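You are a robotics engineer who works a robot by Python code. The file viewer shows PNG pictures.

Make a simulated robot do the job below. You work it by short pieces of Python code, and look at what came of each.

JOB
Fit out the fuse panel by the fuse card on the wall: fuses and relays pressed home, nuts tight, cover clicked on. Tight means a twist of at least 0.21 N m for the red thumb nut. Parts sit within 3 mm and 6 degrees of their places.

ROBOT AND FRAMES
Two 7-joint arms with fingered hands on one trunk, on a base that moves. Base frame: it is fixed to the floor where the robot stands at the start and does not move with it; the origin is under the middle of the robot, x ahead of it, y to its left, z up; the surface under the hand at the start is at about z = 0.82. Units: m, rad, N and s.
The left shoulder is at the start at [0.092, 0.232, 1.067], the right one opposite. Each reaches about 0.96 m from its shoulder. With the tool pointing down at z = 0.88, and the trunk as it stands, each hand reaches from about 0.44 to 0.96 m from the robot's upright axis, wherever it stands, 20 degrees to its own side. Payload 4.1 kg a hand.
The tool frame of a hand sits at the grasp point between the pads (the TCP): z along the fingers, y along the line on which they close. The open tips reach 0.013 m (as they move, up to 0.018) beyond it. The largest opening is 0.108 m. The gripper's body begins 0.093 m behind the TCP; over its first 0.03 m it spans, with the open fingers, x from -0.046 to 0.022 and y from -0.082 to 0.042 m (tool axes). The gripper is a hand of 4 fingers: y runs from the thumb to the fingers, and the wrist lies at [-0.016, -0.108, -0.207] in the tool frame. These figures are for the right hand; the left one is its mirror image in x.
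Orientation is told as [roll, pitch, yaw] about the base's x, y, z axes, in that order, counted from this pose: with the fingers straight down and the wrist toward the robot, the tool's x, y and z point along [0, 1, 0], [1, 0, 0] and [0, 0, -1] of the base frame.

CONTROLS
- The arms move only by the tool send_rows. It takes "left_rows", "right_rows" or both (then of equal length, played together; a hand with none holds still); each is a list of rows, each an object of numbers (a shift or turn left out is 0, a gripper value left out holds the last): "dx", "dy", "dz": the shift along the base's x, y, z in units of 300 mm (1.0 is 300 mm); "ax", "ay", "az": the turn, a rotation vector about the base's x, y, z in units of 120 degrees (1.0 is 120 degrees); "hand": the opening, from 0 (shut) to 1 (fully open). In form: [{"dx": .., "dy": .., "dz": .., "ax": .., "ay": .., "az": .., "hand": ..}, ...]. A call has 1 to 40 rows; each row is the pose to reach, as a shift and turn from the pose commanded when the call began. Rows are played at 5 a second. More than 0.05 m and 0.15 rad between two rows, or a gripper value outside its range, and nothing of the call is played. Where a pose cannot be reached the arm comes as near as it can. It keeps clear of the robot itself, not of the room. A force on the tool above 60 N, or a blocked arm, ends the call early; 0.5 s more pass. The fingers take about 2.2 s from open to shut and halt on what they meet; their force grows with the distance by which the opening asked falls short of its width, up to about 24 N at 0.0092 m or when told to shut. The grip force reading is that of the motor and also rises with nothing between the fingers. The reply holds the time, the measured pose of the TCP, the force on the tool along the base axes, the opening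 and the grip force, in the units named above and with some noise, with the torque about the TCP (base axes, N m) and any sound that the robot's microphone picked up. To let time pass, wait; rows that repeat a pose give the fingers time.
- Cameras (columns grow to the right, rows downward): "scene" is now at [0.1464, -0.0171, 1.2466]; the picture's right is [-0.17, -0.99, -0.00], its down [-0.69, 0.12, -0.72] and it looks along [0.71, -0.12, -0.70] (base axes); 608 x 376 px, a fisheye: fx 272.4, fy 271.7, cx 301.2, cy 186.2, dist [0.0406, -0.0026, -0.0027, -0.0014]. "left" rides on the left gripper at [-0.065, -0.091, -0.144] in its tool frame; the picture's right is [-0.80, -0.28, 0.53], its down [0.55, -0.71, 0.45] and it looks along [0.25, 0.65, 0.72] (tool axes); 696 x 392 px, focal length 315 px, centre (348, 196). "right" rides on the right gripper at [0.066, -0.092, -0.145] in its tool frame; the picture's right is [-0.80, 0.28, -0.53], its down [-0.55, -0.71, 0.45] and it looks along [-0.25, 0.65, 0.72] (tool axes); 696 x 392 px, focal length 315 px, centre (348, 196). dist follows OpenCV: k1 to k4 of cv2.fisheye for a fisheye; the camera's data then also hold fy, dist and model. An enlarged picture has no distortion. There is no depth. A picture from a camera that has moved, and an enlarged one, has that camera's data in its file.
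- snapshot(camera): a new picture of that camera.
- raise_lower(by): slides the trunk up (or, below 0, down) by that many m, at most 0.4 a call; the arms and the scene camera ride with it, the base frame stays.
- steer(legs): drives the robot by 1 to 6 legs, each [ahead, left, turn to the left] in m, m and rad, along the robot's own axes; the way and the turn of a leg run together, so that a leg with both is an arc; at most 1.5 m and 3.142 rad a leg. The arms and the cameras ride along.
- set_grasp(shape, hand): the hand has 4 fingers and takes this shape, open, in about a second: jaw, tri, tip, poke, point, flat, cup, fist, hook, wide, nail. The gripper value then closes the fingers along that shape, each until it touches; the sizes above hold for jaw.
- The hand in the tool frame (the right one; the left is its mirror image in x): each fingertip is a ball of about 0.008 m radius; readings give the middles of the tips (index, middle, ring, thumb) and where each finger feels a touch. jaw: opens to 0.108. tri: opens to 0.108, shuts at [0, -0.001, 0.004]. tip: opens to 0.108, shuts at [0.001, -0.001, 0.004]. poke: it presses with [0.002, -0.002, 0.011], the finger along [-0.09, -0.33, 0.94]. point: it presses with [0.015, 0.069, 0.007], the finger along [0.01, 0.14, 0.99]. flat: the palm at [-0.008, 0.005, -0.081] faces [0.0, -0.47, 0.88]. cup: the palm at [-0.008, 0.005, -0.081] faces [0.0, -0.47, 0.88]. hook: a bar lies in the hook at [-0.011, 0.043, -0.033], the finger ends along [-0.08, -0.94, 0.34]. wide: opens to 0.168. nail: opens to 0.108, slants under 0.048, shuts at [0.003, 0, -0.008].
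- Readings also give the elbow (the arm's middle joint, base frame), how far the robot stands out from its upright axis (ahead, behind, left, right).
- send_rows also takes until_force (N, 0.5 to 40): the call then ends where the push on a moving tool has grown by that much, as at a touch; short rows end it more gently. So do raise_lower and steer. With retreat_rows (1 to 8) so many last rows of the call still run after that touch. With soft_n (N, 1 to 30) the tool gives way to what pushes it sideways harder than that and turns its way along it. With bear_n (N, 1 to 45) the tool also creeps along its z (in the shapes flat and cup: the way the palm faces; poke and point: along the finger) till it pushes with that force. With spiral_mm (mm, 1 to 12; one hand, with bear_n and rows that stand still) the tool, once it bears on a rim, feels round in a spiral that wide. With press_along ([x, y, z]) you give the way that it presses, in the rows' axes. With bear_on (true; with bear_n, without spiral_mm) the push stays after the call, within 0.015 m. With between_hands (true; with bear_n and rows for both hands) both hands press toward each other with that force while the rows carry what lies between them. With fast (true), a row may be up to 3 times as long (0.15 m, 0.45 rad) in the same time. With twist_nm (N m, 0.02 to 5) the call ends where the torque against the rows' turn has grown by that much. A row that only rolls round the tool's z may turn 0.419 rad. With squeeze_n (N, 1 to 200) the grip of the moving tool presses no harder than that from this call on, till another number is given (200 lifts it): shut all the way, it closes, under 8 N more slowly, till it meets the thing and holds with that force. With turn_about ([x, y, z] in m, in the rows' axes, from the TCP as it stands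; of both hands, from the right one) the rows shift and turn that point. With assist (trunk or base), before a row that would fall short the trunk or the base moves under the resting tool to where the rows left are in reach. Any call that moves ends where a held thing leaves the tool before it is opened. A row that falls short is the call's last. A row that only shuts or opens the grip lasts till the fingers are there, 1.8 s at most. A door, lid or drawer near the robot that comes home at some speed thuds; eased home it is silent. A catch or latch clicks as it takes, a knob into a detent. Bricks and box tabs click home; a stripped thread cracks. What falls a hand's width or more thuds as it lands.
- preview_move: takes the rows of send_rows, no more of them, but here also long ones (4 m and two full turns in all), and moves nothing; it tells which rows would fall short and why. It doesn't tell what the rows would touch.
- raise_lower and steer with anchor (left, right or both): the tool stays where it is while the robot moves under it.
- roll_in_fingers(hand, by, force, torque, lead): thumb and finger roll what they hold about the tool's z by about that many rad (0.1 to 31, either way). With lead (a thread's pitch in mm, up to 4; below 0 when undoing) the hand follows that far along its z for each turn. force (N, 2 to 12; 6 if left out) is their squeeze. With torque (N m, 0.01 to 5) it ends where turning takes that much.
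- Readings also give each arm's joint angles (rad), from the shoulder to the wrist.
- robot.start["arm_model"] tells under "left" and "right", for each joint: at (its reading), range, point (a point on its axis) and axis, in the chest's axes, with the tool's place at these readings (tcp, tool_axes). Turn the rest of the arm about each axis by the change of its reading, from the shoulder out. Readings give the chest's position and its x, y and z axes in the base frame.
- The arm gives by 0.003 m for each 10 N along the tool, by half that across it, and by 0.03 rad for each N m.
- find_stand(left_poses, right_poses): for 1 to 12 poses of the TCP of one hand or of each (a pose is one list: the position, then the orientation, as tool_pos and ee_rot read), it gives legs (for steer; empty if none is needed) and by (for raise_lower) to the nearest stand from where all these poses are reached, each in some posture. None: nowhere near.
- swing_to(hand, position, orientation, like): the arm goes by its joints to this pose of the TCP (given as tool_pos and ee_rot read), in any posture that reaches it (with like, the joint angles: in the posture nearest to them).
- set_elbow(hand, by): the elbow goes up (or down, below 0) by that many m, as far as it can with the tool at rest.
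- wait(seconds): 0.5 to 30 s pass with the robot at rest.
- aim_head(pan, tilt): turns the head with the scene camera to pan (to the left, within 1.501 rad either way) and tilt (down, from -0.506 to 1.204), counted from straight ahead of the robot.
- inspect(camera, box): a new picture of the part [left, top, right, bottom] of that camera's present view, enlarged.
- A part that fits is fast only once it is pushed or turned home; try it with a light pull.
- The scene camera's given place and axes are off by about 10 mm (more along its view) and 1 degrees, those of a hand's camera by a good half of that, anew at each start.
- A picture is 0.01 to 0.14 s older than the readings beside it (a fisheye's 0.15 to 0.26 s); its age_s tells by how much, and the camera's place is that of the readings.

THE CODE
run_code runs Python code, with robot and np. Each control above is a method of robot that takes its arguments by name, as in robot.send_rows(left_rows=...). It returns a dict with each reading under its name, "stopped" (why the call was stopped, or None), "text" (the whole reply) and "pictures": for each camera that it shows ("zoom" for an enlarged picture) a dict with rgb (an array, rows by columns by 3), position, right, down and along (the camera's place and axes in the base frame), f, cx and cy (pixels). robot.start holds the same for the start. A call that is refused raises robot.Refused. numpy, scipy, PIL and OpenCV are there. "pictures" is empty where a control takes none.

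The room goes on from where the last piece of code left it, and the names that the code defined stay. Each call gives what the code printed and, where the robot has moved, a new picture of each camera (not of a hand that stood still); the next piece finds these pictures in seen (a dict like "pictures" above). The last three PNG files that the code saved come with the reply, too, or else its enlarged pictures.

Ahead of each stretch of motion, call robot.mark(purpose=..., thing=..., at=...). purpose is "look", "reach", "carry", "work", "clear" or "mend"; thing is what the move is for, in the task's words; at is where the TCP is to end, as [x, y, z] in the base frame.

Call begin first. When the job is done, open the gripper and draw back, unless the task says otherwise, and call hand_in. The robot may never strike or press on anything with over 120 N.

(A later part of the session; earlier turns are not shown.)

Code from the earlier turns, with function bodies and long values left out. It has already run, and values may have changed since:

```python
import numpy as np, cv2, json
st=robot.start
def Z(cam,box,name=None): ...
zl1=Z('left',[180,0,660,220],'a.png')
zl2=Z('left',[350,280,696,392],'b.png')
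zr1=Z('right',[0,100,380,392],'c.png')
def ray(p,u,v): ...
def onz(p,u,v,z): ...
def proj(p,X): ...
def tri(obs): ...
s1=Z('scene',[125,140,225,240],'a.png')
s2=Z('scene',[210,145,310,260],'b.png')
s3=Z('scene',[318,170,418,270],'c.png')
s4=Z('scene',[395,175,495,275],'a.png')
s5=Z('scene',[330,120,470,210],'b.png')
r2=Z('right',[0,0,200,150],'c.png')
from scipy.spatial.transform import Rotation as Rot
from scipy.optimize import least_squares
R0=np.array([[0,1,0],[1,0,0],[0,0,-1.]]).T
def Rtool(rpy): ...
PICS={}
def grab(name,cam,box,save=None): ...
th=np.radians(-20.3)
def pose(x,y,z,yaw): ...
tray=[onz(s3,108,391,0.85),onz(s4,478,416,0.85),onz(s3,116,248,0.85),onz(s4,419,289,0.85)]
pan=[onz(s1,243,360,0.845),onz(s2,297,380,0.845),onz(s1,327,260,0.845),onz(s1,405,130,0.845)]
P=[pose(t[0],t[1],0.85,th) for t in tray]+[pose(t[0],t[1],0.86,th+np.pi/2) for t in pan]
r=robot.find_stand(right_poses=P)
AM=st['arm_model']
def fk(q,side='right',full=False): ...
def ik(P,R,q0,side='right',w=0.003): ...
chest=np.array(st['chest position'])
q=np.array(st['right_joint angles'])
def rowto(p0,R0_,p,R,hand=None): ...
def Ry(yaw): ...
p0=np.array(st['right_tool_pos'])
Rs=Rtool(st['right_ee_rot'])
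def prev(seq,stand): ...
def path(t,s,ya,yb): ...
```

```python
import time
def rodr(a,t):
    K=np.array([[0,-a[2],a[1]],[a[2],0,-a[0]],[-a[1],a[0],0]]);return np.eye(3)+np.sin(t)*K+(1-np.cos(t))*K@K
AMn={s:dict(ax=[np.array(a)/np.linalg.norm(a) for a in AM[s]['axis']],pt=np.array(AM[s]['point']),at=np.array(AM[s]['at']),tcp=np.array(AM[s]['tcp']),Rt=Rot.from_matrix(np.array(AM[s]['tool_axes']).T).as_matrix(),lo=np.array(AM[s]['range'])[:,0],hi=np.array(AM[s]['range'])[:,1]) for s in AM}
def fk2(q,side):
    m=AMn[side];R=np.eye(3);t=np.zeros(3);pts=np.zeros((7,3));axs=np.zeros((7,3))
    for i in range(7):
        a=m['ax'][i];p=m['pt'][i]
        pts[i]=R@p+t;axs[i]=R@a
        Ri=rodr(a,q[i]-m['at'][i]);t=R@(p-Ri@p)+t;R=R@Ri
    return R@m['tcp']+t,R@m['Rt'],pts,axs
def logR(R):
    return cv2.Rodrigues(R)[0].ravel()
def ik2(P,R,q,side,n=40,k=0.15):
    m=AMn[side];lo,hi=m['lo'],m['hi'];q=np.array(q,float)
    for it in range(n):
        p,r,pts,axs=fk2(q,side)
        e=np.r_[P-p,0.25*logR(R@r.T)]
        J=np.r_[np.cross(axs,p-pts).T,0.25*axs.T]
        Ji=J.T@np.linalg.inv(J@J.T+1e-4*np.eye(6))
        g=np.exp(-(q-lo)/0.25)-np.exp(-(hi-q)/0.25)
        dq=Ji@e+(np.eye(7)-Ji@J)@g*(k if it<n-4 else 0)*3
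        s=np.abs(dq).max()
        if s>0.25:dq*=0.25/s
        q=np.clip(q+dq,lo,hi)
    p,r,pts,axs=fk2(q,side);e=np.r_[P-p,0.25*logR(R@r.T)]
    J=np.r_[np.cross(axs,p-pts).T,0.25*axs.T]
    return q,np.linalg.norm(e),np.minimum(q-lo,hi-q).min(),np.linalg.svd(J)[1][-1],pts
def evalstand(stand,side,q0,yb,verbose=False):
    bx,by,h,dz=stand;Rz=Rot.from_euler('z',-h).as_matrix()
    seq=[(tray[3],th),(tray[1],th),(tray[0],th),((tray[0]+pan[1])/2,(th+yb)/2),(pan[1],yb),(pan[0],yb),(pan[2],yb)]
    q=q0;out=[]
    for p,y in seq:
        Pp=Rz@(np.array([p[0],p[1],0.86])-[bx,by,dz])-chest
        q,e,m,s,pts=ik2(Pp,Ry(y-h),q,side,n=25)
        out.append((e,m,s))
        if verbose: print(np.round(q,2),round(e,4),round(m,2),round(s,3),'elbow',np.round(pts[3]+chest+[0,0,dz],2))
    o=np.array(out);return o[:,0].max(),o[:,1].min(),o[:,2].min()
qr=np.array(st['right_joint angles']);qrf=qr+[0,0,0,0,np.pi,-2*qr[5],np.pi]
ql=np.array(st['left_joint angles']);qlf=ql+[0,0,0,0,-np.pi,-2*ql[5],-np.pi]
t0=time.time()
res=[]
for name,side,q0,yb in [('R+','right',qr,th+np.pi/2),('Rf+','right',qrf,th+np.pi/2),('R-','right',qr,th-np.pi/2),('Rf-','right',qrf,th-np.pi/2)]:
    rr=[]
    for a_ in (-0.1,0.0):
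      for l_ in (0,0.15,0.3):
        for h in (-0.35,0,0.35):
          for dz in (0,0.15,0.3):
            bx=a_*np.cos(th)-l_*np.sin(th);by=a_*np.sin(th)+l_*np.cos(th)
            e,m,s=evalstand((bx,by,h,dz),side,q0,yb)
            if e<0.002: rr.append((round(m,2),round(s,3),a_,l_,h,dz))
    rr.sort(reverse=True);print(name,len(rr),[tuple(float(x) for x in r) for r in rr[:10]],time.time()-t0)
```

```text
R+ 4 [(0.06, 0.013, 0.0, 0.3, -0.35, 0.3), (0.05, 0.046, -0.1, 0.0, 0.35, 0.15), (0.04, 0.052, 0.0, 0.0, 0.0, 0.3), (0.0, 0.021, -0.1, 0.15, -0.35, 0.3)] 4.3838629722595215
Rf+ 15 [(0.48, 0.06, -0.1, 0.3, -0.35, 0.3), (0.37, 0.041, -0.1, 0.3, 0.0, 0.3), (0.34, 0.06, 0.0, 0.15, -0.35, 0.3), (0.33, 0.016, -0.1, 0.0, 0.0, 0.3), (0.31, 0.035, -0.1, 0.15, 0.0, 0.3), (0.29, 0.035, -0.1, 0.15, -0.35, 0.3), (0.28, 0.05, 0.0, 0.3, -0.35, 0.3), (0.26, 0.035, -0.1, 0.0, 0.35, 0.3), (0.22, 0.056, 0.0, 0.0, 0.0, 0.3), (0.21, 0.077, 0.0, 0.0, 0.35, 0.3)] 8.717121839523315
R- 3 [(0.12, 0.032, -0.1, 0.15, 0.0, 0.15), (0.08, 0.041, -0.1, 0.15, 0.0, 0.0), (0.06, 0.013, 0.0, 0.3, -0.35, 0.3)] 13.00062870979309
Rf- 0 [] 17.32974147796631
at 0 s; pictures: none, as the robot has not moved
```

```python
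def stand_of(a_,l_,h,dz): return (a_*np.cos(th)-l_*np.sin(th),a_*np.sin(th)+l_*np.cos(th),h,dz)
for name,side,q0,yb in [('L+','left',ql,th+np.pi/2),('Lf+','left',qlf,th+np.pi/2),('L-','left',ql,th-np.pi/2),('Lf-','left',qlf,th-np.pi/2)]:
    rr=[]
    for a_ in (-0.1,0.0):
      for l_ in (-0.3,-0.15,0,0.15):
        for h in (-0.7,-0.35,0):
          for dz in (0,0.15,0.3):
            e,m,s=evalstand(stand_of(a_,l_,h,dz),side,q0,yb)
            if e<0.002: rr.append((round(m,2),round(s,3),a_,l_,h,dz))
    rr.sort(reverse=True);print(name,len(rr),[tuple(float(x) for x in r) for r in rr[:10]])
for s_ in [(-0.1,0.3,-0.35,0.3),(0,0.15,-0.35,0.3),(0,0,0,0.3),(0,0.15,-0.35,0.15),(0,0.15,0,0.15)]:
    print(s_); evalstand(stand_of(*s_),'right',qrf,th+np.pi/2,True)
print('unflipped')
for s_ in [(0,0.15,-0.35,0.3),(0,0.15,0,0.15),(0,0.15,0.2,0.15)]:
    print(s_); evalstand(stand_of(*s_),'right',qr,th+np.pi/2,True)
```

```text
L+ 23 [(0.41, 0.066, -0.1, -0.3, 0.0, 0.15), (0.38, 0.077, -0.1, -0.3, -0.7, 0.3), (0.35, 0.08, -0.1, -0.3, -0.35, 0.3), (0.28, 0.095, 0.0, -0.3, 0.0, 0.3), (0.27, 0.096, 0.0, -0.3, -0.35, 0.3), (0.27, 0.075, -0.1, -0.3, 0.0, 0.0), (0.25, 0.103, -0.1, -0.15, 0.0, 0.0), (0.24, 0.078, 0.0, -0.3, -0.7, 0.3), (0.21, 0.08, -0.1, -0.15, 0.0, 0.3), (0.19, 0.102, -0.1, -0.15, 0.0, 0.15)]
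Lf+ 46 [(0.5, 0.065, -0.1, -0.3, 0.0, 0.0), (0.46, 0.052, -0.1, -0.3, 0.0, 0.15), (0.44, 0.092, -0.1, -0.15, 0.0, 0.0), (0.4, 0.099, -0.1, 0.0, -0.35, 0.0), (0.4, 0.076, -0.1, -0.3, -0.35, 0.15), (0.36, 0.096, -0.1, -0.15, -0.35, 0.15), (0.36, 0.082, -0.1, -0.3, -0.35, 0.0), (0.35, 0.073, -0.1, 0.15, -0.7, 0.15), (0.34, 0.084, 0.0, -0.3, 0.0, 0.15), (0.33, 0.093, -0.1, 0.0, -0.35, 0.15)]
L- 21 [(0.37, 0.068, -0.1, 0.0, -0.7, 0.3), (0.3, 0.023, -0.1, -0.15, -0.7, 0.3), (0.27, 0.09, -0.1, 0.0, -0.35, 0.15), (0.27, 0.069, 0.0, -0.15, -0.35, 0.3), (0.23, 0.094, 0.0, 0.0, -0.35, 0.3), (0.22, 0.042, 0.0, 0.0, -0.7, 0.3), (0.21, 0.073, -0.1, 0.0, -0.35, 0.3), (0.19, 0.049, 0.0, 0.15, -0.7, 0.3), (0.18, 0.057, -0.1, 0.15, -0.7, 0.15), (0.16, 0.004, 0.0, -0.15, 0.0, 0.3)]
Lf- 4 [(0.06, 0.069, -0.1, 0.0, -0.7, 0.3), (0.03, 0.068, 0.0, 0.0, -0.7, 0.3), (0.02, 0.061, -0.1, 0.0, -0.35, 0.3), (0.0, 0.058, 0.0, 0.15, -0.7, 0.3)]
(-0.1, 0.3, -0.35, 0.3)
[ 0.22  1.13 -0.61  1.54  0.81 -0.62  0.5 ] 0.0 0.97 0.069 elbow [ 0.16 -0.57  1.18]
[ 0.04  1.2  -0.55  1.69  0.72 -0.57  0.61] 0.0 0.83 0.071 elbow [ 0.11 -0.59  1.19]
[ 0.13  0.79 -0.72  2.03  0.14 -1.15  0.99] 0.0 0.48 0.125 elbow [ 0.14 -0.5   1.07]
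[ 0.45  0.96 -1.05  1.99  0.62 -0.75  0.4 ] 0.0 0.53 0.09 elbow [ 0.23 -0.53  1.14]
[ 0.92  0.87 -1.4   1.79  1.52 -0.66 -0.65] 0.0 0.72 0.061 elbow [ 0.36 -0.47  1.22]
[ 1.02  0.4  -1.44  1.57  1.23 -0.69 -0.24] 0.0 0.8 0.066 elbow [ 0.42 -0.3   1.17]
[ 1.09  0.33 -1.41  1.32  1.49 -0.7  -0.52] 0.0 0.73 0.06 elbow [ 0.43 -0.27  1.19]
(0, 0.15, -0.35, 0.3)
[-0.    1.1  -0.67  2.01  0.26 -0.84  1.03] 0.0 0.5 0.107 elbow [ 0.09 -0.57  1.15]
[-0.15  1.19 -0.68  2.11  0.11 -0.79  1.17] 0.0 0.4 0.103 elbow [ 0.05 -0.59  1.18]
[ 0.09  0.54 -1.01  2.18 -0.22 -1.47  1.14] 0.0 0.34 0.127 elbow [ 0.12 -0.41  1.01]
[ 0.41  0.69 -1.24  2.15  0.19 -1.06  0.73] 0.0 0.37 0.121 elbow [ 0.24 -0.45  1.07]
[ 0.89  0.64 -1.53  1.97  0.88 -0.69  0.04] 0.0 0.54 0.079 elbow [ 0.38 -0.4   1.16]
[ 1.02  0.09 -1.53  1.5   0.9  -0.74  0.15] 0.0 0.49 0.078 elbow [ 0.4  -0.19  1.14]
[ 1.12  0.07 -1.53  1.32  1.15 -0.65 -0.05] 0.0 0.47 0.06 elbow [ 0.42 -0.17  1.17]
(0, 0, 0, 0.3)
[-0.    1.36 -1.08  2.22 -0.18 -1.04  1.88] 0.0 0.29 0.096 elbow [ 0.08 -0.61  1.24]
[-0.14  1.36 -1.1   2.3  -0.33 -1.1   1.94] 0.0 0.22 0.092 elbow [ 0.05 -0.61  1.24]
[ 0.06  0.41 -1.03  2.14 -0.38 -1.71  1.37] 0.0 0.3 0.138 elbow [ 0.11 -0.37  0.98]
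[ 0.32  0.58 -1.18  2.12 -0.01 -1.27  0.97] 0.0 0.39 0.128 elbow [ 0.21 -0.42  1.03]
[ 0.76  0.64 -1.41  1.96  0.61 -0.8   0.39] 0.0 0.56 0.096 elbow [ 0.34 -0.41  1.13]
[ 1.04  0.1  -1.46  1.31  0.82 -0.71  0.37] 0.0 0.51 0.074 elbow [ 0.41 -0.19  1.15]
[ 1.12  0.11 -1.49  1.16  1.07 -0.61  0.18] 0.0 0.51 0.056 elbow [ 0.42 -0.18  1.18]
(0, 0.15, -0.35, 0.15)
[ 0.06  1.41 -0.54  2.32  0.53 -0.98  1.11] 0.0 0.19 0.098 elbow [ 0.11 -0.61  1.12]
[-0.13  1.59 -0.55  2.42  0.35 -0.84  1.33] 0.0 0.09 0.071 elbow [ 0.08 -0.62  1.18]
[ 0.55  0.75 -1.21  2.51  0.13 -1.87  1.49] 0.0237 0.0 0.117 elbow [ 0.28 -0.46  0.96]
[ 0.84  0.87 -1.37  2.48  0.41 -1.23  1.04] 0.0 0.04 0.109 elbow [ 0.34 -0.48  1.04]
[ 1.22  0.78 -1.54  2.24  1.04 -0.73  0.26] 0.0 0.27 0.076 elbow [ 0.42 -0.42  1.14]
[ 1.35  0.21 -1.5   1.78  1.05 -0.8   0.39] 0.0 0.61 0.08 elbow [ 0.46 -0.2   1.11]
[ 1.4   0.21 -1.5   1.61  1.26 -0.73  0.18] 0.0 0.61 0.068 elbow [ 0.46 -0.19  1.13]
(0, 0.15, 0, 0.15)
[ 0.82  2.09 -2.    2.26 -0.43 -0.47  2.32] 0.0 0.25 0.045 elbow [ 0.04 -0.59  1.34]
[ 0.6   2.15 -1.94  2.31 -0.74 -0.52  2.58] 0.0 0.2 0.049 elbow [ 0.03 -0.58  1.36]
[ 0.53  1.3  -1.49  2.51 -0.   -1.77  1.99] 0.1419 0.0 0.109 elbow [ 0.2  -0.59  1.1 ]
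[ 0.87  1.35 -1.71  2.51  0.04 -1.1   1.49] 0.081 0.0 0.102 elbow [ 0.25 -0.58  1.16]
[ 1.34  1.21 -1.98  2.43  0.44 -0.47  0.85] 0.0 0.09 0.076 elbow [ 0.34 -0.53  1.23]
[ 1.43  0.63 -1.77  2.05  0.72 -0.63  0.93] 0.0 0.46 0.082 elbow [ 0.46 -0.34  1.19]
[ 1.43  0.67 -1.73  1.93  0.94 -0.56  0.67] 0.0 0.58 0.067 elbow [ 0.46 -0.35  1.19]
unflipped
(0, 0.15, -0.35, 0.3)
[ 0.17  1.24 -0.63  1.84 -2.49  0.73 -2.34] 0.0 0.37 0.076 elbow [ 0.14 -0.59  1.21]
[-0.08  1.25 -0.43  1.97 -2.55  0.74 -2.36] 0.0 0.31 0.081 elbow [ 0.08 -0.6   1.21]
[ 0.88  0.81 -1.51  2.19 -2.86  1.45 -1.41] 0.0085 0.0 0.118 elbow [ 0.36 -0.45  1.19]
[ 0.83  0.8  -1.36  2.02 -2.65  0.89 -2.31] 0.0 0.22 0.093 elbow [ 0.35 -0.45  1.17]
[ 1.59  0.39 -2.2   1.65 -2.33 -0.01 -2.41] 0.0 0.36 0.061 elbow [ 0.48 -0.24  1.36]
[ 1.81 -0.24 -2.3   1.16 -2.41 -0.14 -1.75] 0.0 0.16 0.061 elbow [ 0.4  -0.01  1.36]
[ 1.77 -0.27 -2.39  0.97 -2.58 -0.29 -1.56] 0.0 0.13 0.069 elbow [ 0.4  -0.01  1.34]
(0, 0.15, 0, 0.15)
[ 0.98  2.1  -1.75  2.25 -2.65  0.47 -1.59] 0.0 0.21 0.044 elbow [ 0.04 -0.59  1.34]
[ 1.45  2.32 -2.23  2.32 -2.59  0.48 -1.88] 0.0 0.19 0.056 elbow [-0.05 -0.57  1.32]
[ 1.52  1.11 -2.04  2.51 -2.62  1.56 -0.72] 0.0726 0.0 0.093 elbow [ 0.38 -0.49  1.26]
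[ 1.04  1.32 -1.39  2.51 -2.54  1.05 -1.87] 0.0042 0.0 0.084 elbow [ 0.29 -0.57  1.19]
[ 1.73  1.04 -2.15  2.16 -2.2   0.21 -2.5 ] 0.0 0.35 0.046 elbow [ 0.39 -0.45  1.32]
[ 1.87  0.45 -2.12  1.7  -1.82  0.14 -2.45] 0.0 0.45 0.019 elbow [ 0.46 -0.23  1.32]
[ 2.01  0.33 -2.33  1.59 -2.3  -0.1  -1.79] 0.0 0.24 0.063 elbow [ 0.44 -0.18  1.36]
(0, 0.15, 0.2, 0.15)
[ 1.33  2.44 -2.22  2.2  -2.54  0.35 -1.87] 0.0 0.13 0.062 elbow [-0.09 -0.55  1.33]
[ 1.32  2.57 -2.28  2.29 -2.6   0.32 -1.94] 0.0115 0.0 0.074 elbow [-0.13 -0.52  1.33]
[ 1.43  1.37 -2.15  2.51 -2.76  1.62 -0.67] 0.1431 0.0 0.089 elbow [ 0.29 -0.56  1.27]
[ 0.81  1.59 -1.28  2.51 -2.66  1.03 -1.75] 0.0769 0.0 0.085 elbow [ 0.19 -0.61  1.22]
[ 1.53  1.39 -2.03  2.29 -2.22  0.32 -2.59] 0.0 0.22 0.04 elbow [ 0.29 -0.55  1.29]
[ 1.61  0.8  -1.86  1.9  -2.07  0.45 -2.39] 0.0 0.61 0.047 elbow [ 0.44 -0.38  1.27]
[ 1.66  0.83 -2.03  1.73 -1.61  0.24 -2.87] 0.0 0.13 0.023 elbow [ 0.44 -0.39  1.28]
at 0 s; pictures: none, as the robot has not moved
```

```python
relT=[onz(s3,99,88,0.86),onz(s3,246,106,0.86),onz(s3,400,122,0.86)]
relP=[onz(s1,405,130,0.845),onz(s1,505,142,0.845),onz(s2,136,84,0.845)]
studs=[onz(s2,296,61,0.872),onz(s2,443,79,0.872)]
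nutsT=[onz(s4,159,160,0.835),onz(s4,385,169,0.835)]
covT=onz(s5,262,265,0.865);mainT=onz(s3,548,168,0.845)
covP=(pan[2]+pan[1])/2
H=np.pi/2
jobs={'f1':(tray[1],0,pan[0],H),'f2':(tray[0],0,pan[1],H),'f3':(tray[3],0,pan[2],H),
 'blk':(relT[0],0,relP[1],0),'wht':(relT[1],H,relP[2],0),'gry_a':(relT[2],-H,relP[0],H),'gry_b':(relT[2],H,relP[0],-H),'gry_c':(relT[2],2*H,relP[0],0),'gry_d':(relT[2],0,relP[0],2*H),
 'main':(mainT,H,(studs[0]+studs[1])/2,0),'nut':(nutsT[1],0,studs[0],0),'cov':(covT,0,covP,0)}
def evaljob(stand,job,q0,verbose=False):
    bx,by,h,dz=stand;Rz=Rot.from_euler('z',-h).as_matrix()
    A,ya,B,yb=job;q=q0;out=[]
    seq=[(A,0,0.93),(A,ya/2,0.93),(A,ya,0.86)]+[(A+(B-A)*s,ya+(yb-ya)*s,0.93) for s in (0.25,0.5,0.75)]+[(B,yb,0.87)]
    for p,y,z in seq:
        q,e,m,s,pts=ik2(Rz@(np.array([p[0],p[1],z])-[bx,by,dz])-chest,Ry(th+y-h),q,'right',n=16)
        out.append((e,m,s))
        if verbose: print(np.round(q,2),round(e,4),round(m,2),round(s,3),'elbow',np.round(pts[3]+chest+[0,0,dz],2))
    o=np.array(out)[2:];return (o[:,1].min() if o[:,0].max()<0.002 else -o[:,0].max()),o[:,2].min()
qn=np.array([0.13,0.9,-0.7,1.9,0.3,-0.9,0.9])
print(list(jobs))
for a_ in (-0.05,-0.12):
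  for l_ in (0.12,0.22):
    for h in (-0.35,-0.1):
      for dz in (0.2,0.3):
        o=[evaljob(stand_of(a_,l_,h,dz),j,qn) for j in jobs.values()]
        print(a_,l_,h,dz,' '.join('%5.2f/%2.0f'%(m,s*1000) for m,s in o))
print('wall',onz(PICS['s5'],300,172,0.82)@[np.cos(th),np.sin(th),0])
```

```text
['f1', 'f2', 'f3', 'blk', 'wht', 'gry_a', 'gry_b', 'gry_c', 'gry_d', 'main', 'nut', 'cov']
-0.05 0.12 -0.35 0.2  0.03/74  0.08/59  0.20/65  0.33/88  0.46/86 -0.01/11 -0.21/24  0.13/54 -0.12/ 2  0.52/86  0.45/107  0.43/119
-0.05 0.12 -0.35 0.3  0.22/62  0.30/78  0.33/49  0.17/60  0.34/72 -0.05/ 8 -0.22/ 3 -0.17/21 -0.17/18  0.60/69  0.54/101  0.44/110
-0.05 0.12 -0.1 0.2 -0.04/83 -0.04/81  0.07/79  0.34/116  0.39/79 -0.02/49 -0.06/14  0.34/64 -0.08/22  0.34/78  0.29/98  0.34/120
-0.05 0.12 -0.1 0.3  0.13/75  0.16/88  0.25/63  0.40/112  0.53/61  0.06/45 -0.09/21  0.36/57 -0.12/10  0.49/56  0.46/97  0.32/114
-0.05 0.22 -0.35 0.2  0.09/88  0.01/70  0.25/81  0.43/119  0.53/86  0.16/53 -0.07/17  0.28/69 -0.09/14  0.50/88  0.46/87  0.40/107
-0.05 0.22 -0.35 0.3  0.27/75  0.21/68  0.41/65  0.47/116  0.57/69  0.02/36 -0.12/15  0.32/63 -0.12/15  0.65/71  0.63/79  0.45/97
-0.05 0.22 -0.1 0.2 -0.03/90 -0.06/78  0.11/89  0.24/125  0.34/79  0.10/59  0.20/16  0.30/67 -0.03/ 7  0.32/77  0.29/71  0.21/105
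-0.05 0.22 -0.1 0.3  0.16/82  0.10/63  0.29/69  0.44/129  0.50/57 -0.03/42 -0.03/17  0.41/59 -0.06/12  0.48/52  0.46/72  0.36/98
-0.12 0.12 -0.35 0.2  0.23/63  0.27/56  0.31/42  0.18/36  0.38/80 -0.07/11 -0.19/20 -0.04/19 -0.18/ 3  0.67/85  0.61/101  0.51/101
-0.12 0.12 -0.35 0.3  0.30/46  0.46/60 -0.02/20 -0.04/10  0.20/37 -0.10/11 -0.22/ 7 -0.11/17 -0.22/20  0.54/69  0.46/92  0.43/83
-0.12 0.12 -0.1 0.2  0.09/78  0.09/63  0.26/71  0.49/96  0.61/84  0.09/ 1 -0.10/20  0.27/68 -0.13/ 2  0.56/84  0.51/94  0.42/110
-0.12 0.12 -0.1 0.3  0.28/62  0.30/68  0.42/52  0.46/72  0.58/67 -0.04/ 6 -0.12/ 2  0.18/ 3 -0.16/19  0.71/64  0.62/89  0.47/100
-0.12 0.22 -0.35 0.2  0.28/80  0.21/72  0.46/70  0.53/96  0.63/85 -0.02/14 -0.10/20  0.14/37 -0.15/13  0.68/78  0.65/83  0.50/91
-0.12 0.22 -0.35 0.3  0.44/64  0.38/63  0.49/53  0.37/73  0.50/70 -0.05/ 5 -0.14/ 4 -0.95/16 -0.17/ 8  0.74/54  0.68/70  0.60/72
-0.12 0.22 -0.1 0.2  0.14/89  0.06/73  0.31/78  0.46/124  0.57/83  0.19/54 -0.04/18  0.24/73 -0.09/10  0.54/85  0.51/70  0.40/96
-0.12 0.22 -0.1 0.3  0.31/68  0.25/56  0.47/64  0.59/120  0.71/64  0.03/34 -0.07/13  0.29/57 -0.11/21  0.70/71  0.68/63  0.49/84
wall 0.8794310122852218
at 0 s; pictures: none, as the robot has not moved
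```

```python
robot.mark(purpose='look',thing='floor beside the fuse panel table',at=[float(x) for x in p0])
r=robot.aim_head(pan=1.1,tilt=1.1)
print(r['text'])
```

```text
t: 1.8
left_tool_pos: [0.6874, 0.0694, 1.1558]
left_ee_rot: [0.002, 0.003, 0.0]
left_ft_force: [0.6, 0.0, 0.6]
left_moment: [0.03, 0.01, 0.01]
left_gripper_width: 0.1075
left_grip_force: 0.0
left_shape: jaw
left_fingertips: [[-0.0085, 0.061, 0.0035], [0.0096, 0.0628, 0.0045], [0.0287, 0.0629, -0.0005], [0.0076, -0.0609, 0.0024]]
left_joint angles: [1.705, 0.717, -0.843, 1.625, 1.206, -1.838, 1.141]
left_elbow: [0.445, 0.3398, 1.1726]
right_tool_pos: [0.492, -0.3676, 1.0849]
right_ee_rot: [0.002, 0.001, 0.001]
right_ft_force: [0.9, 0.1, -0.4]
right_moment: [-0.01, 0.01, 0.02]
right_gripper_width: 0.1075
right_grip_force: 0.0
right_shape: jaw
right_fingertips: [[0.0092, 0.0609, 0.0043], [-0.0106, 0.0609, 0.0042], [-0.0281, 0.0622, 0.0004], [-0.0077, -0.0609, 0.002]]
right_joint angles: [0.969, 1.635, -0.253, 1.925, -1.546, 1.6, -2.532]
right_elbow: [0.1867, -0.5988, 1.1332]
trunk travel left (down, up): [-0.55, 0.39]
robot x, y, heading: [-0.0004, -0.0009, -0.001]
stands out: [0.769, 0.289, 0.415, 0.671]
chest position: [0.0039, -0.0018, 1.0428]
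chest axes: [[1.0, 0.0, -0.0038], [0.0, 1.0, 0.0014], [0.0038, -0.0014, 1.0]]
head pan, tilt: [1.098, 1.1]
at 2 s; pictures: scene
```

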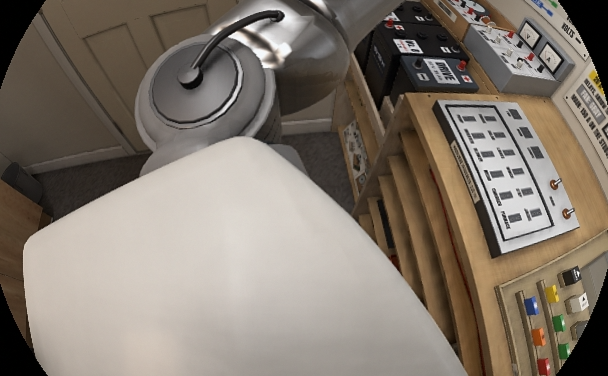

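```python
def fray(p,u,v):
    K=np.array([[p['f'],0,p['cx']],[0,p['fy'],p['cy']],[0,0,1.]])
    xd=(u-p['cx'])/p['f'];yd=(v-p['cy'])/p['fy'];td=np.hypot(xd,yd);t=td;k=p['dist']
    for i in range(20): t=td/(1+k[0]*t**2+k[1]*t**4+k[2]*t**6+k[3]*t**8)
    return p['along']*np.cos(t)+np.sin(t)*(p['right']*xd+p['down']*yd)/td
def fonz(p,u,v,z):
    d=fray(p,u,v);return p['position']+d*(z-p['position'][2])/d[2]
sc=seen['scene'];A_=np.array([np.cos(th),np.sin(th),0]);L_=np.array([-np.sin(th),np.cos(th),0])
for uv in [(40,176),(120,157),(300,133),(335,130),(48,213),(355,205),(400,295)]:
    X=fonz(sc,*uv,0);print(uv,X,round(X@A_,3),round(X@L_,3))
for uv in [(404,94),(462,330)]:
    X=fonz(sc,*uv,0.82);print(uv,X,round(X@A_,3),round(X@L_,3))
grab('s7a','scene',[430,90,530,190],'a.png');grab('s7b','scene',[470,160,590,270],'b.png');grab('s7c','scene',[0,120,150,300],'c.png')
```

```text
(40, 176) [-1.2863  1.5578  0.    ] -1.747 1.015
(120, 157) [-0.5461  1.3131  0.    ] -0.968 1.042
(300, 133) [0.5126 0.9181 0.    ] 0.162 1.039
(335, 130) [0.7011 0.8474 0.    ] 0.364 1.038
(48, 213) [-1.1822  1.191   0.    ] -1.522 0.707
(355, 205) [0.5521 0.401  0.    ] 0.379 0.568
(400, 295) [ 0.5087 -0.0779  0.    ] 0.504 0.103
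(404, 94) [0.4809 0.341  0.82  ] 0.333 0.487
(462, 330) [ 0.2833 -0.0893  0.82  ] 0.297 0.015
at 2 s; pictures: a.png, b.png, c.png
```

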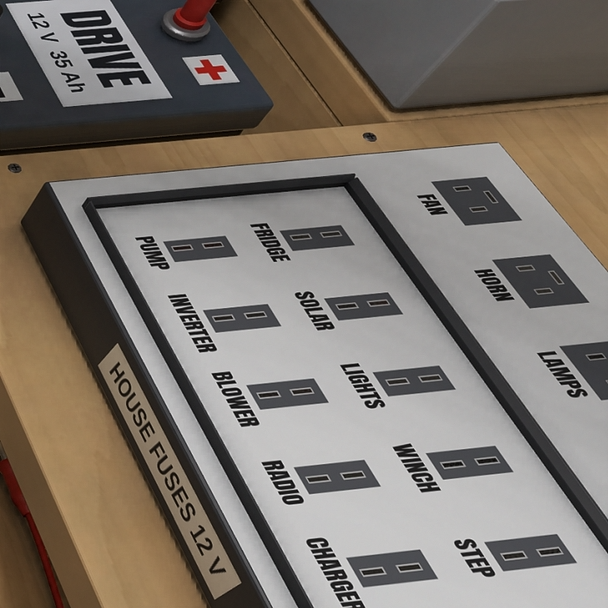

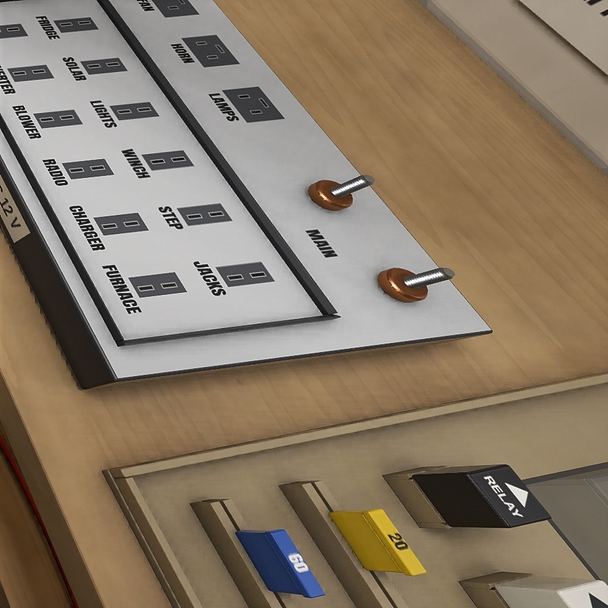

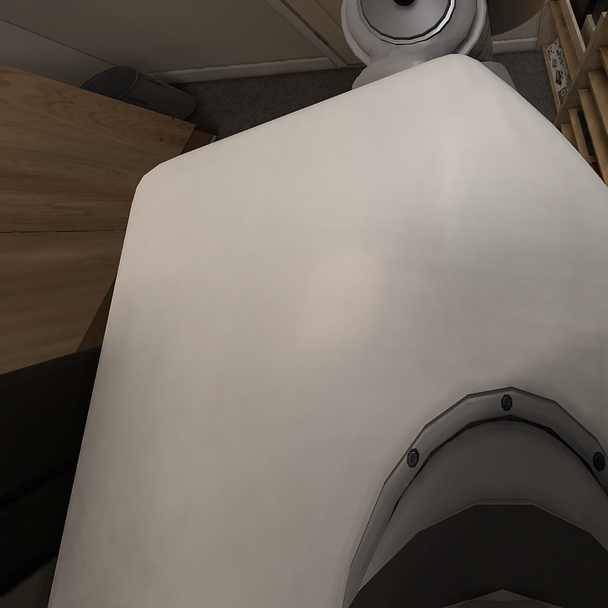

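```python
bx,by,h,dz=stand_of(-0.09,0.2,-0.25,0.28)
Rz=Rot.from_euler('z',h).as_matrix()
endp=Rz@p0+[bx,by,dz]
robot.mark(purpose='reach',thing='fuses in the parts tray',at=[float(x) for x in endp])
r=robot.raise_lower(by=0.28);print(r['stopped'])
uv=Rot.from_euler('z',-h/2).as_matrix()@[bx,by,0]/np.sinc(h/2/np.pi)
r=robot.steer(legs=[[float(uv[0]),float(uv[1]),h]]);print(r['stopped'])
r=robot.aim_head(pan=-0.22,tilt=0.98)
print(r['text']);last=r
```

```text
None
None
t: 10.1
left_tool_pos: [0.6693, 0.1235, 1.4353]
left_ee_rot: [0.002, 0.001, -0.243]
left_ft_force: [-0.7, 0.7, -0.3]
left_moment: [0.0, -0.04, 0.02]
left_gripper_width: 0.1075
left_grip_force: 0.1
left_shape: jaw
left_fingertips: [[-0.0085, 0.061, 0.0035], [0.0096, 0.0628, 0.0045], [0.0287, 0.0629, -0.0005], [0.0076, -0.0609, 0.0024]]
left_joint angles: [1.709, 0.719, -0.843, 1.623, 1.208, -1.84, 1.14]
left_elbow: [0.4985, 0.4444, 1.4486]
right_tool_pos: [0.3715, -0.2543, 1.3643]
right_ee_rot: [0.003, 0.0, -0.243]
right_ft_force: [-0.1, 0.1, -0.1]
right_moment: [-0.02, -0.01, 0.01]
right_gripper_width: 0.1075
right_grip_force: 0.0
right_shape: jaw
right_fingertips: [[0.0092, 0.0609, 0.0043], [-0.0106, 0.0609, 0.0042], [-0.0281, 0.0622, 0.0004], [-0.0077, -0.0609, 0.002]]
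right_joint angles: [0.974, 1.637, -0.255, 1.923, -1.543, 1.604, -2.534]
right_elbow: [0.0189, -0.4077, 1.413]
trunk travel left (down, up): [-0.828, 0.112]
robot x, y, heading: [-0.0149, 0.2239, -0.245]
stands out: [0.77, 0.289, 0.415, 0.671]
chest position: [-0.0113, 0.2199, 1.3217]
chest axes: [[0.9702, -0.2422, -0.0039], [0.2422, 0.9702, 0.0014], [0.0034, -0.0023, 1.0]]
head pan, tilt: [-0.218, 0.981]
at 10 s; pictures: scene, right, left
```

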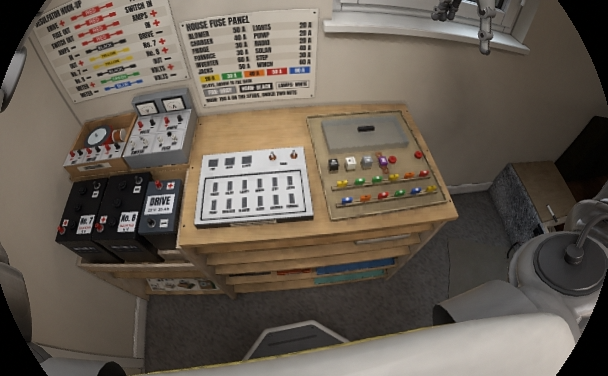

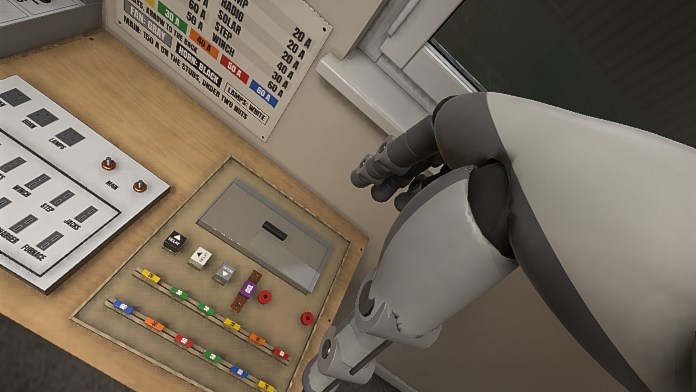

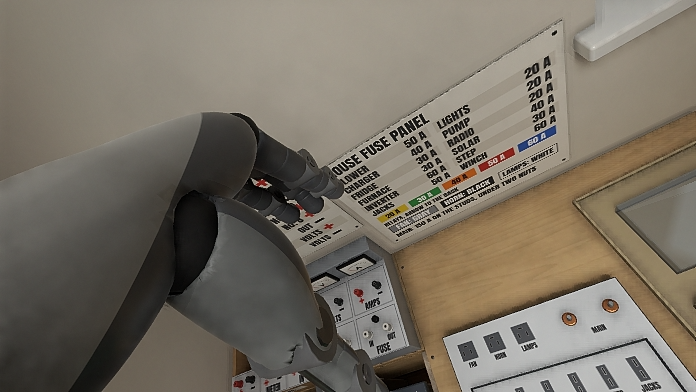

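```python
def grid(pref,cam,x0,y0,x1,y1,w,h):
    nx=max(1,int(np.ceil((x1-x0)/w*1.1)));ny=max(1,int(np.ceil((y1-y0)/h*1.1)));out=[]
    for i,x in enumerate(np.linspace(x0,x1-w,nx)):
        for j,y in enumerate(np.linspace(y0,y1-h,ny)):
            n=f'{pref}_{i}{j}';grab(n,cam,[x,y,x+w,y+h]);out.append(n)
    return out
for n in PICS: PICS[n]['view']=PICS[n]['cam']+'0'
for n in ('s7a','s7b','s7c'): PICS[n]['view']='scene1'
g=grid('S2p','scene',190,140,320,232,80,80)+grid('S2t','scene',305,110,445,222,80,80)+grid('S2c','scene',180,8,322,110,80,80)
for n in g: PICS[n]['view']='scene2'
g=grid('R2p','right',0,70,178,296,160,90)+grid('R2t','right',100,175,340,392,160,90)+grid('R2c','right',115,0,335,145,160,90)
for n in g: PICS[n]['view']='right2'
g=grid('L2p','left',440,275,696,392,160,90)+grid('L2c','left',330,20,575,250,160,90)
for n in g: PICS[n]['view']='left2'
print(len(PICS))
grab('S2pan','scene',[190,130,320,240],'a.png')['view']='scene2'
grab('S2tray','scene',[305,105,445,225],'b.png')['view']='scene2'
grab('S2card','scene',[180,5,322,115],'c.png')['view']='scene2'
```

```text
62
at 10 s; pictures: a.png, b.png, c.png
```

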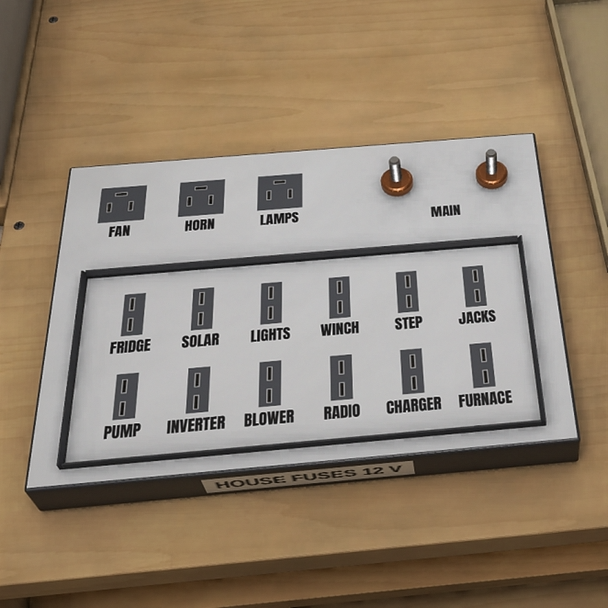

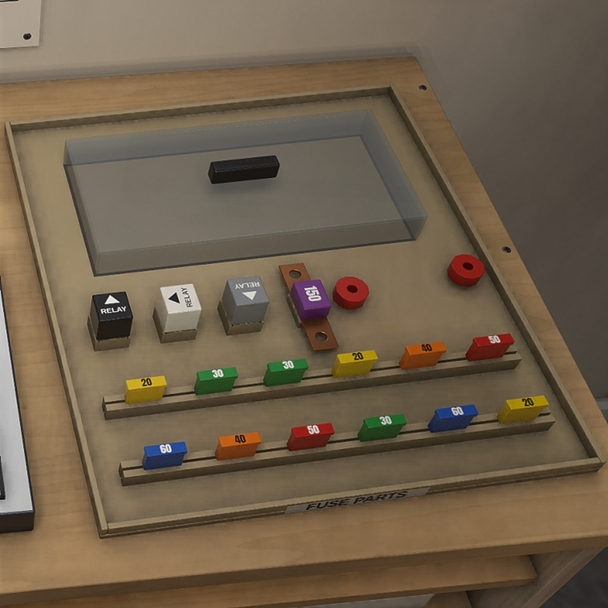

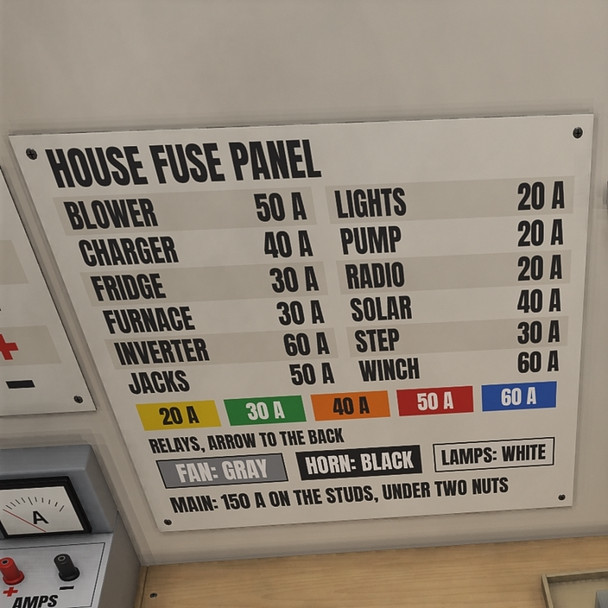

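```python
lib=r'''
import numpy as np, cv2
from scipy.spatial.transform import Rotation as Rot
from scipy.optimize import least_squares
from PIL import Image
'''
views={}
for n,p in PICS.items(): views.setdefault(p['view'],[]).append(n)
for v,ns in views.items():
    print(v,len(ns),np.std([PICS[n]['position'] for n in ns],0),np.std([PICS[n]['along'] for n in ns],0))
CAL={c:np.zeros(6) for c in ('scene','right','left')}
VCAL={}
def Rcam(p):
    M=np.array([p['right'],p['down'],p['along']]).T
    U,S,Vt=np.linalg.svd(M);return U@Vt
def cor(p,useview=True):
    c=CAL[p['cam']];v=VCAL.get(p.get('view'),np.zeros(6)) if useview else np.zeros(6)
    R=Rcam(p);pos=p['position']+R@c[3:]+v[3:]
    R=Rot.from_rotvec(v[:3]).as_matrix()@R@Rot.from_rotvec(c[:3]).as_matrix()
    q=dict(p);q.update(position=pos,right=R[:,0],down=R[:,1],along=R[:,2]);return q
def projN(p,X):
    q=X-p['position'];z=q@p['along']
    return np.stack([p['cx']+p['f']*(q@p['right'])/z,p['cy']+p['f']*(q@p['down'])/z],-1)
def patch(p,X,e1,e2,w,h,res,color=False):
    nx=int(round(w/res));ny=int(round(h/res))
    gx,gy=np.meshgrid(np.arange(-nx,nx+1)*res,np.arange(-ny,ny+1)*res)
    uv=projN(p,X+gx[...,None]*e1+gy[...,None]*e2).astype(np.float32)-0.5
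    im=p['rgb'] if color else cv2.cvtColor(p['rgb'],cv2.COLOR_RGB2GRAY)
    H_,W_=im.shape[:2]
    ok=(uv[...,0]>=0)&(uv[...,0]<=W_-1)&(uv[...,1]>=0)&(uv[...,1]<=H_-1)
    return cv2.remap(im,uv[...,0],uv[...,1],cv2.INTER_CUBIC,borderMode=cv2.BORDER_CONSTANT),ok
Zv=np.array([0,0,1.])
LM={}
def addlm(name,pic,u,v,z,w,h,wall=False,grp=None):
    p=cor(PICS[pic])
    if wall:
        o,d=ray(p,u,v);X=o+d*(z-o@A_)/(d@A_)
    else: X=onz(p,u,v,z)
    LM[name]=dict(X=X,w=w,h=h,e1=-L_,e2=(-Zv if wall else -A_),ref=pic,uv=(u,v),grp=grp,obs={})
lab=dict(FAN=(119,231),HORN=(200,225),LAMPS=(279,218),MAIN=(445,211),FRIDGE=(130,346),SOLAR=(200,340),LIGHTS=(270,334),WINCH=(340,328),STEP=(409,323),JACKS=(477,317),PUMP=(122,431),INVERTER=(196,424),BLOWER=(269,417),RADIO=(342,411),CHARGER=(414,404),FURNACE=(485,397))
for n,(u,v) in lab.items(): addlm('t'+n,'S2pan',u,v,0.845,0.013,0.008,grp='pan')
fz={'b0':(146,382),'b1':(218,373),'b2':(288,365),'b3':(358,356),'b4':(426,348),'b5':(494,340),'f0':(166,449),'f1':(240,439),'f2':(313,430),'f3':(385,421),'f4':(457,411),'f5':(527,402)}
for n,(u,v) in fz.items(): addlm(n,'S2tray',u,v,0.853,0.008,0.004,grp='fuse')
for n,(u,v) in dict(rb=(112,304),rw=(181,297),rg=(249,290)).items(): addlm(n,'S2tray',u,v,0.862,0.010,0.010,grp='rel')
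addlm('m150','S2tray',312,293,0.845,0.007,0.009)
for n,(u,v) in dict(c1=(110,212),c2=(372,204),c3=(178,414),c4=(350,404),c5=(520,396),c6=(200,468),c7=(500,452),c8=(470,485),c9=(400,370),c10=(540,268),c11=(150,350),c12=(280,160)).items(): addlm(n,'S2card',u,v,0.85,0.025,0.012,wall=True,grp='card')
def track(names,pics,search=0.02,res=0.0003,thr=0.7):
    cp={n:cor(PICS[n]) for n in set(pics)|{LM[k]['ref'] for k in names}}
    for k in names:
        l=LM[k];pr=cp[l['ref']];nrm=np.cross(l['e1'],l['e2'])
        o,d=ray(pr,*l['uv']);Xr=o+d*((l['X']-o)@nrm)/(d@nrm)
        T,ok=patch(pr,Xr,l['e1'],l['e2'],l['w'],l['h'],res)
        l['obs'][PICS[l['ref']]['view']]=(l['ref'],np.array(l['uv'],float),1.0)
        best={}
        for n in pics:
            p=cp[n]
            if p['view']==PICS[l['ref']]['view']: continue
            if (l['X']-p['position'])@p['along']<0.03: continue
            uv=proj(p,l['X']);H_,W_=p['rgb'].shape[:2]
            if not(-30<uv[0]<W_+30 and -30<uv[1]<H_+30): continue
            I,ok=patch(p,l['X'],l['e1'],l['e2'],l['w']+search,l['h']+search,res)
            m=cv2.matchTemplate(cv2.GaussianBlur(I,(0,0),1),cv2.GaussianBlur(T,(0,0),1),cv2.TM_CCOEFF_NORMED)
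            okm=cv2.matchTemplate(ok.astype(np.float32),np.ones(T.shape,np.float32),cv2.TM_CCORR)>T.size*0.98
            m[~okm]=-1
            j,i=np.unravel_index(m.argmax(),m.shape);s=m[j,i]
            if s<thr or i in(0,m.shape[1]-1) or j in(0,m.shape[0]-1) or m[j-1:j+2,i-1:i+2].min()<0: continue
            di=0.5*(m[j,i-1]-m[j,i+1])/(m[j,i-1]-2*s+m[j,i+1]);dj=0.5*(m[j-1,i]-m[j+1,i])/(m[j-1,i]-2*s+m[j+1,i])
            Xo=l['X']+(i+di-(m.shape[1]-1)/2)*res*l['e1']+(j+dj-(m.shape[0]-1)/2)*res*l['e2']
            sc_=s+p['f']*1e-5
            if p['view'] not in best or sc_>best[p['view']][3]: best[p['view']]=(n,proj(p,Xo),float(s),sc_)
        for v in {cp[n]['view'] for n in pics}:
            if v!=PICS[l['ref']]['view']: l['obs'].pop(v,None)
        for v,b in best.items(): l['obs'][v]=b[:3]
track(list(LM),list(PICS),search=0.022,thr=0.6)
for k,l in LM.items():
    X,e=tri([(cor(PICS[n]),*uv) for n,uv,s in l['obs'].values()]) if len(l['obs'])>1 else (l['X'],[])
    print(k,X,{v:round(o[2],2) for v,o in l['obs'].items()})
```

```text
scene0 8 [0. 0. 0.] [0. 0. 0.]
right0 7 [0. 0. 0.] [0. 0. 0.]
left0 6 [0. 0. 0.] [0. 0. 0.]
scene1 3 [0. 0. 0.] [0. 0. 0.]
scene2 15 [0. 0. 0.] [0. 0. 0.]
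right2 16 [0. 0. 0.] [0. 0. 0.]
left2 10 [0. 0. 0.] [0. 0. 0.]
tFAN [0.6973 0.1947 0.8357] {'scene2': 1.0, 'scene0': 0.99, 'left0': 0.97, 'scene1': 0.97, 'left2': 0.97}
tHORN [0.6793 0.1419 0.8367] {'scene2': 1.0, 'scene0': 0.99, 'left0': 0.96, 'scene1': 0.97, 'right2': 0.98, 'left2': 0.96}
tLAMPS [0.6578 0.0891 0.836 ] {'scene2': 1.0, 'scene0': 0.97, 'left0': 0.94, 'scene1': 0.96, 'left2': 0.95}
tMAIN [ 0.6103 -0.0197  0.8373] {'scene2': 1.0, 'scene0': 0.99, 'left0': 0.96, 'scene1': 0.99, 'left2': 0.96}
tFRIDGE [0.6003 0.2113 0.8356] {'scene2': 1.0, 'scene0': 0.99, 'scene1': 0.95}
tSOLAR [0.583  0.1683 0.8372] {'scene2': 1.0, 'scene0': 0.99, 'scene1': 0.97}
tLIGHTS [0.5654 0.1253 0.839 ] {'scene2': 1.0, 'scene0': 0.97, 'scene1': 0.96}
tWINCH [0.5595 0.0841 0.8317] {'scene2': 1.0, 'scene0': 0.98, 'scene1': 0.98, 'right2': 0.96}
tSTEP [0.5425 0.0409 0.8321] {'scene2': 1.0, 'scene0': 0.99, 'scene1': 0.98, 'right2': 0.97}
tJACKS [ 0.5264 -0.0023  0.8325] {'scene2': 1.0, 'scene0': 0.98, 'scene1': 0.97, 'right2': 0.96}
tPUMP [0.5419 0.234  0.835 ] {'scene2': 1.0, 'scene0': 0.99, 'scene1': 0.97}
tINVERTER [0.5249 0.1903 0.8365] {'scene2': 1.0, 'scene0': 0.98, 'scene1': 0.96}
tBLOWER [0.5079 0.1471 0.8383] {'scene2': 1.0, 'scene0': 0.98, 'scene1': 0.97}
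tRADIO [0.4899 0.1042 0.8404] {'scene2': 1.0, 'scene0': 0.99, 'scene1': 0.98}
tCHARGER [0.4842 0.061  0.8292] {'scene2': 1.0, 'scene0': 0.98, 'scene1': 0.97, 'right2': 0.67}
tFURNACE [0.4672 0.0196 0.8334] {'scene2': 1.0, 'scene0': 0.99, 'scene1': 0.98, 'right2': 0.96}
b0 [ 0.4696 -0.148   0.8439] {'scene2': 1.0, 'scene0': 0.98, 'scene1': 0.96, 'right2': 0.96}
b1 [ 0.4512 -0.1967  0.842 ] {'scene2': 1.0, 'scene0': 0.98, 'right0': 0.97}
b2 [ 0.4341 -0.2514  0.8393] {'scene2': 1.0, 'scene0': 0.97, 'right0': 0.97}
b3 [ 0.4177 -0.3083  0.8361] {'scene2': 1.0, 'scene0': 0.97, 'right0': 0.95}
b4 [ 0.3755 -0.3272  0.8792] {'scene2': 1.0, 'scene0': 0.97}
b5 [ 0.356  -0.3707  0.8856] {'scene2': 1.0, 'scene0': 0.97}
f0 [ 0.4104 -0.1294  0.8452] {'scene2': 1.0, 'scene0': 0.98, 'scene1': 0.99, 'right2': 0.98}
f1 [ 0.3991 -0.1845  0.8289] {'scene2': 1.0, 'scene0': 0.98, 'right2': 0.96}
f2 [ 0.3815 -0.2404  0.8271] {'scene2': 1.0, 'scene0': 0.98, 'right2': 0.97}
f3 [ 0.364  -0.2967  0.8252] {'scene2': 1.0, 'scene0': 0.99, 'right2': 0.98}
f4 [ 0.3469 -0.3544  0.8234] {'scene2': 1.0, 'scene0': 0.98, 'right2': 0.98}
f5 [ 0.2981 -0.3399  0.902 ] {'scene2': 1.0, 'scene0': 0.97}
rb [ 0.5211 -0.1511  0.8696] {'scene2': 1.0, 'scene0': 0.97, 'scene1': 0.97}
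rw [ 0.512  -0.2038  0.8584] {'scene2': 1.0, 'scene0': 0.98}
rg [ 0.491  -0.2532  0.8625] {'scene2': 1.0, 'scene0': 0.97}
m150 [ 0.4714 -0.303   0.8526] {'scene2': 1.0, 'scene0': 0.98}
c1 [0.9445 0.1032 1.1672] {'scene2': 1.0}
c2 [ 0.8765 -0.0805  1.1634] {'scene2': 1.0}
c3 [0.9911 0.0983 0.9731] {'scene2': 1.0, 'scene0': 0.99}
c4 [ 0.9312 -0.053   0.9743] {'scene2': 1.0, 'scene0': 0.99}
c5 [ 0.87   -0.2041  0.9742] {'scene2': 1.0, 'scene0': 0.98}
c6 [0.9889 0.0947 0.9143] {'scene2': 1.0, 'scene0': 0.97}
c7 [ 0.8766 -0.1846  0.9151] {'scene2': 1.0, 'scene0': 0.96}
c8 [ 0.8882 -0.1546  0.8782] {'scene2': 1.0, 'scene0': 0.97}
c9 [ 0.9127 -0.1006  1.0054] {'scene2': 1.0, 'scene0': 0.98}
c10 [ 0.8351 -0.2077  1.1078] {'scene2': 1.0, 'scene0': 0.98, 'right2': 0.85, 'left2': 0.81}
c11 [0.9941 0.1036 1.0355] {'scene2': 1.0, 'scene0': 0.97}
c12 [ 0.8984 -0.0214  1.1959] {'scene2': 1.0}
at 10 s; pictures: none, as the robot has not moved
```

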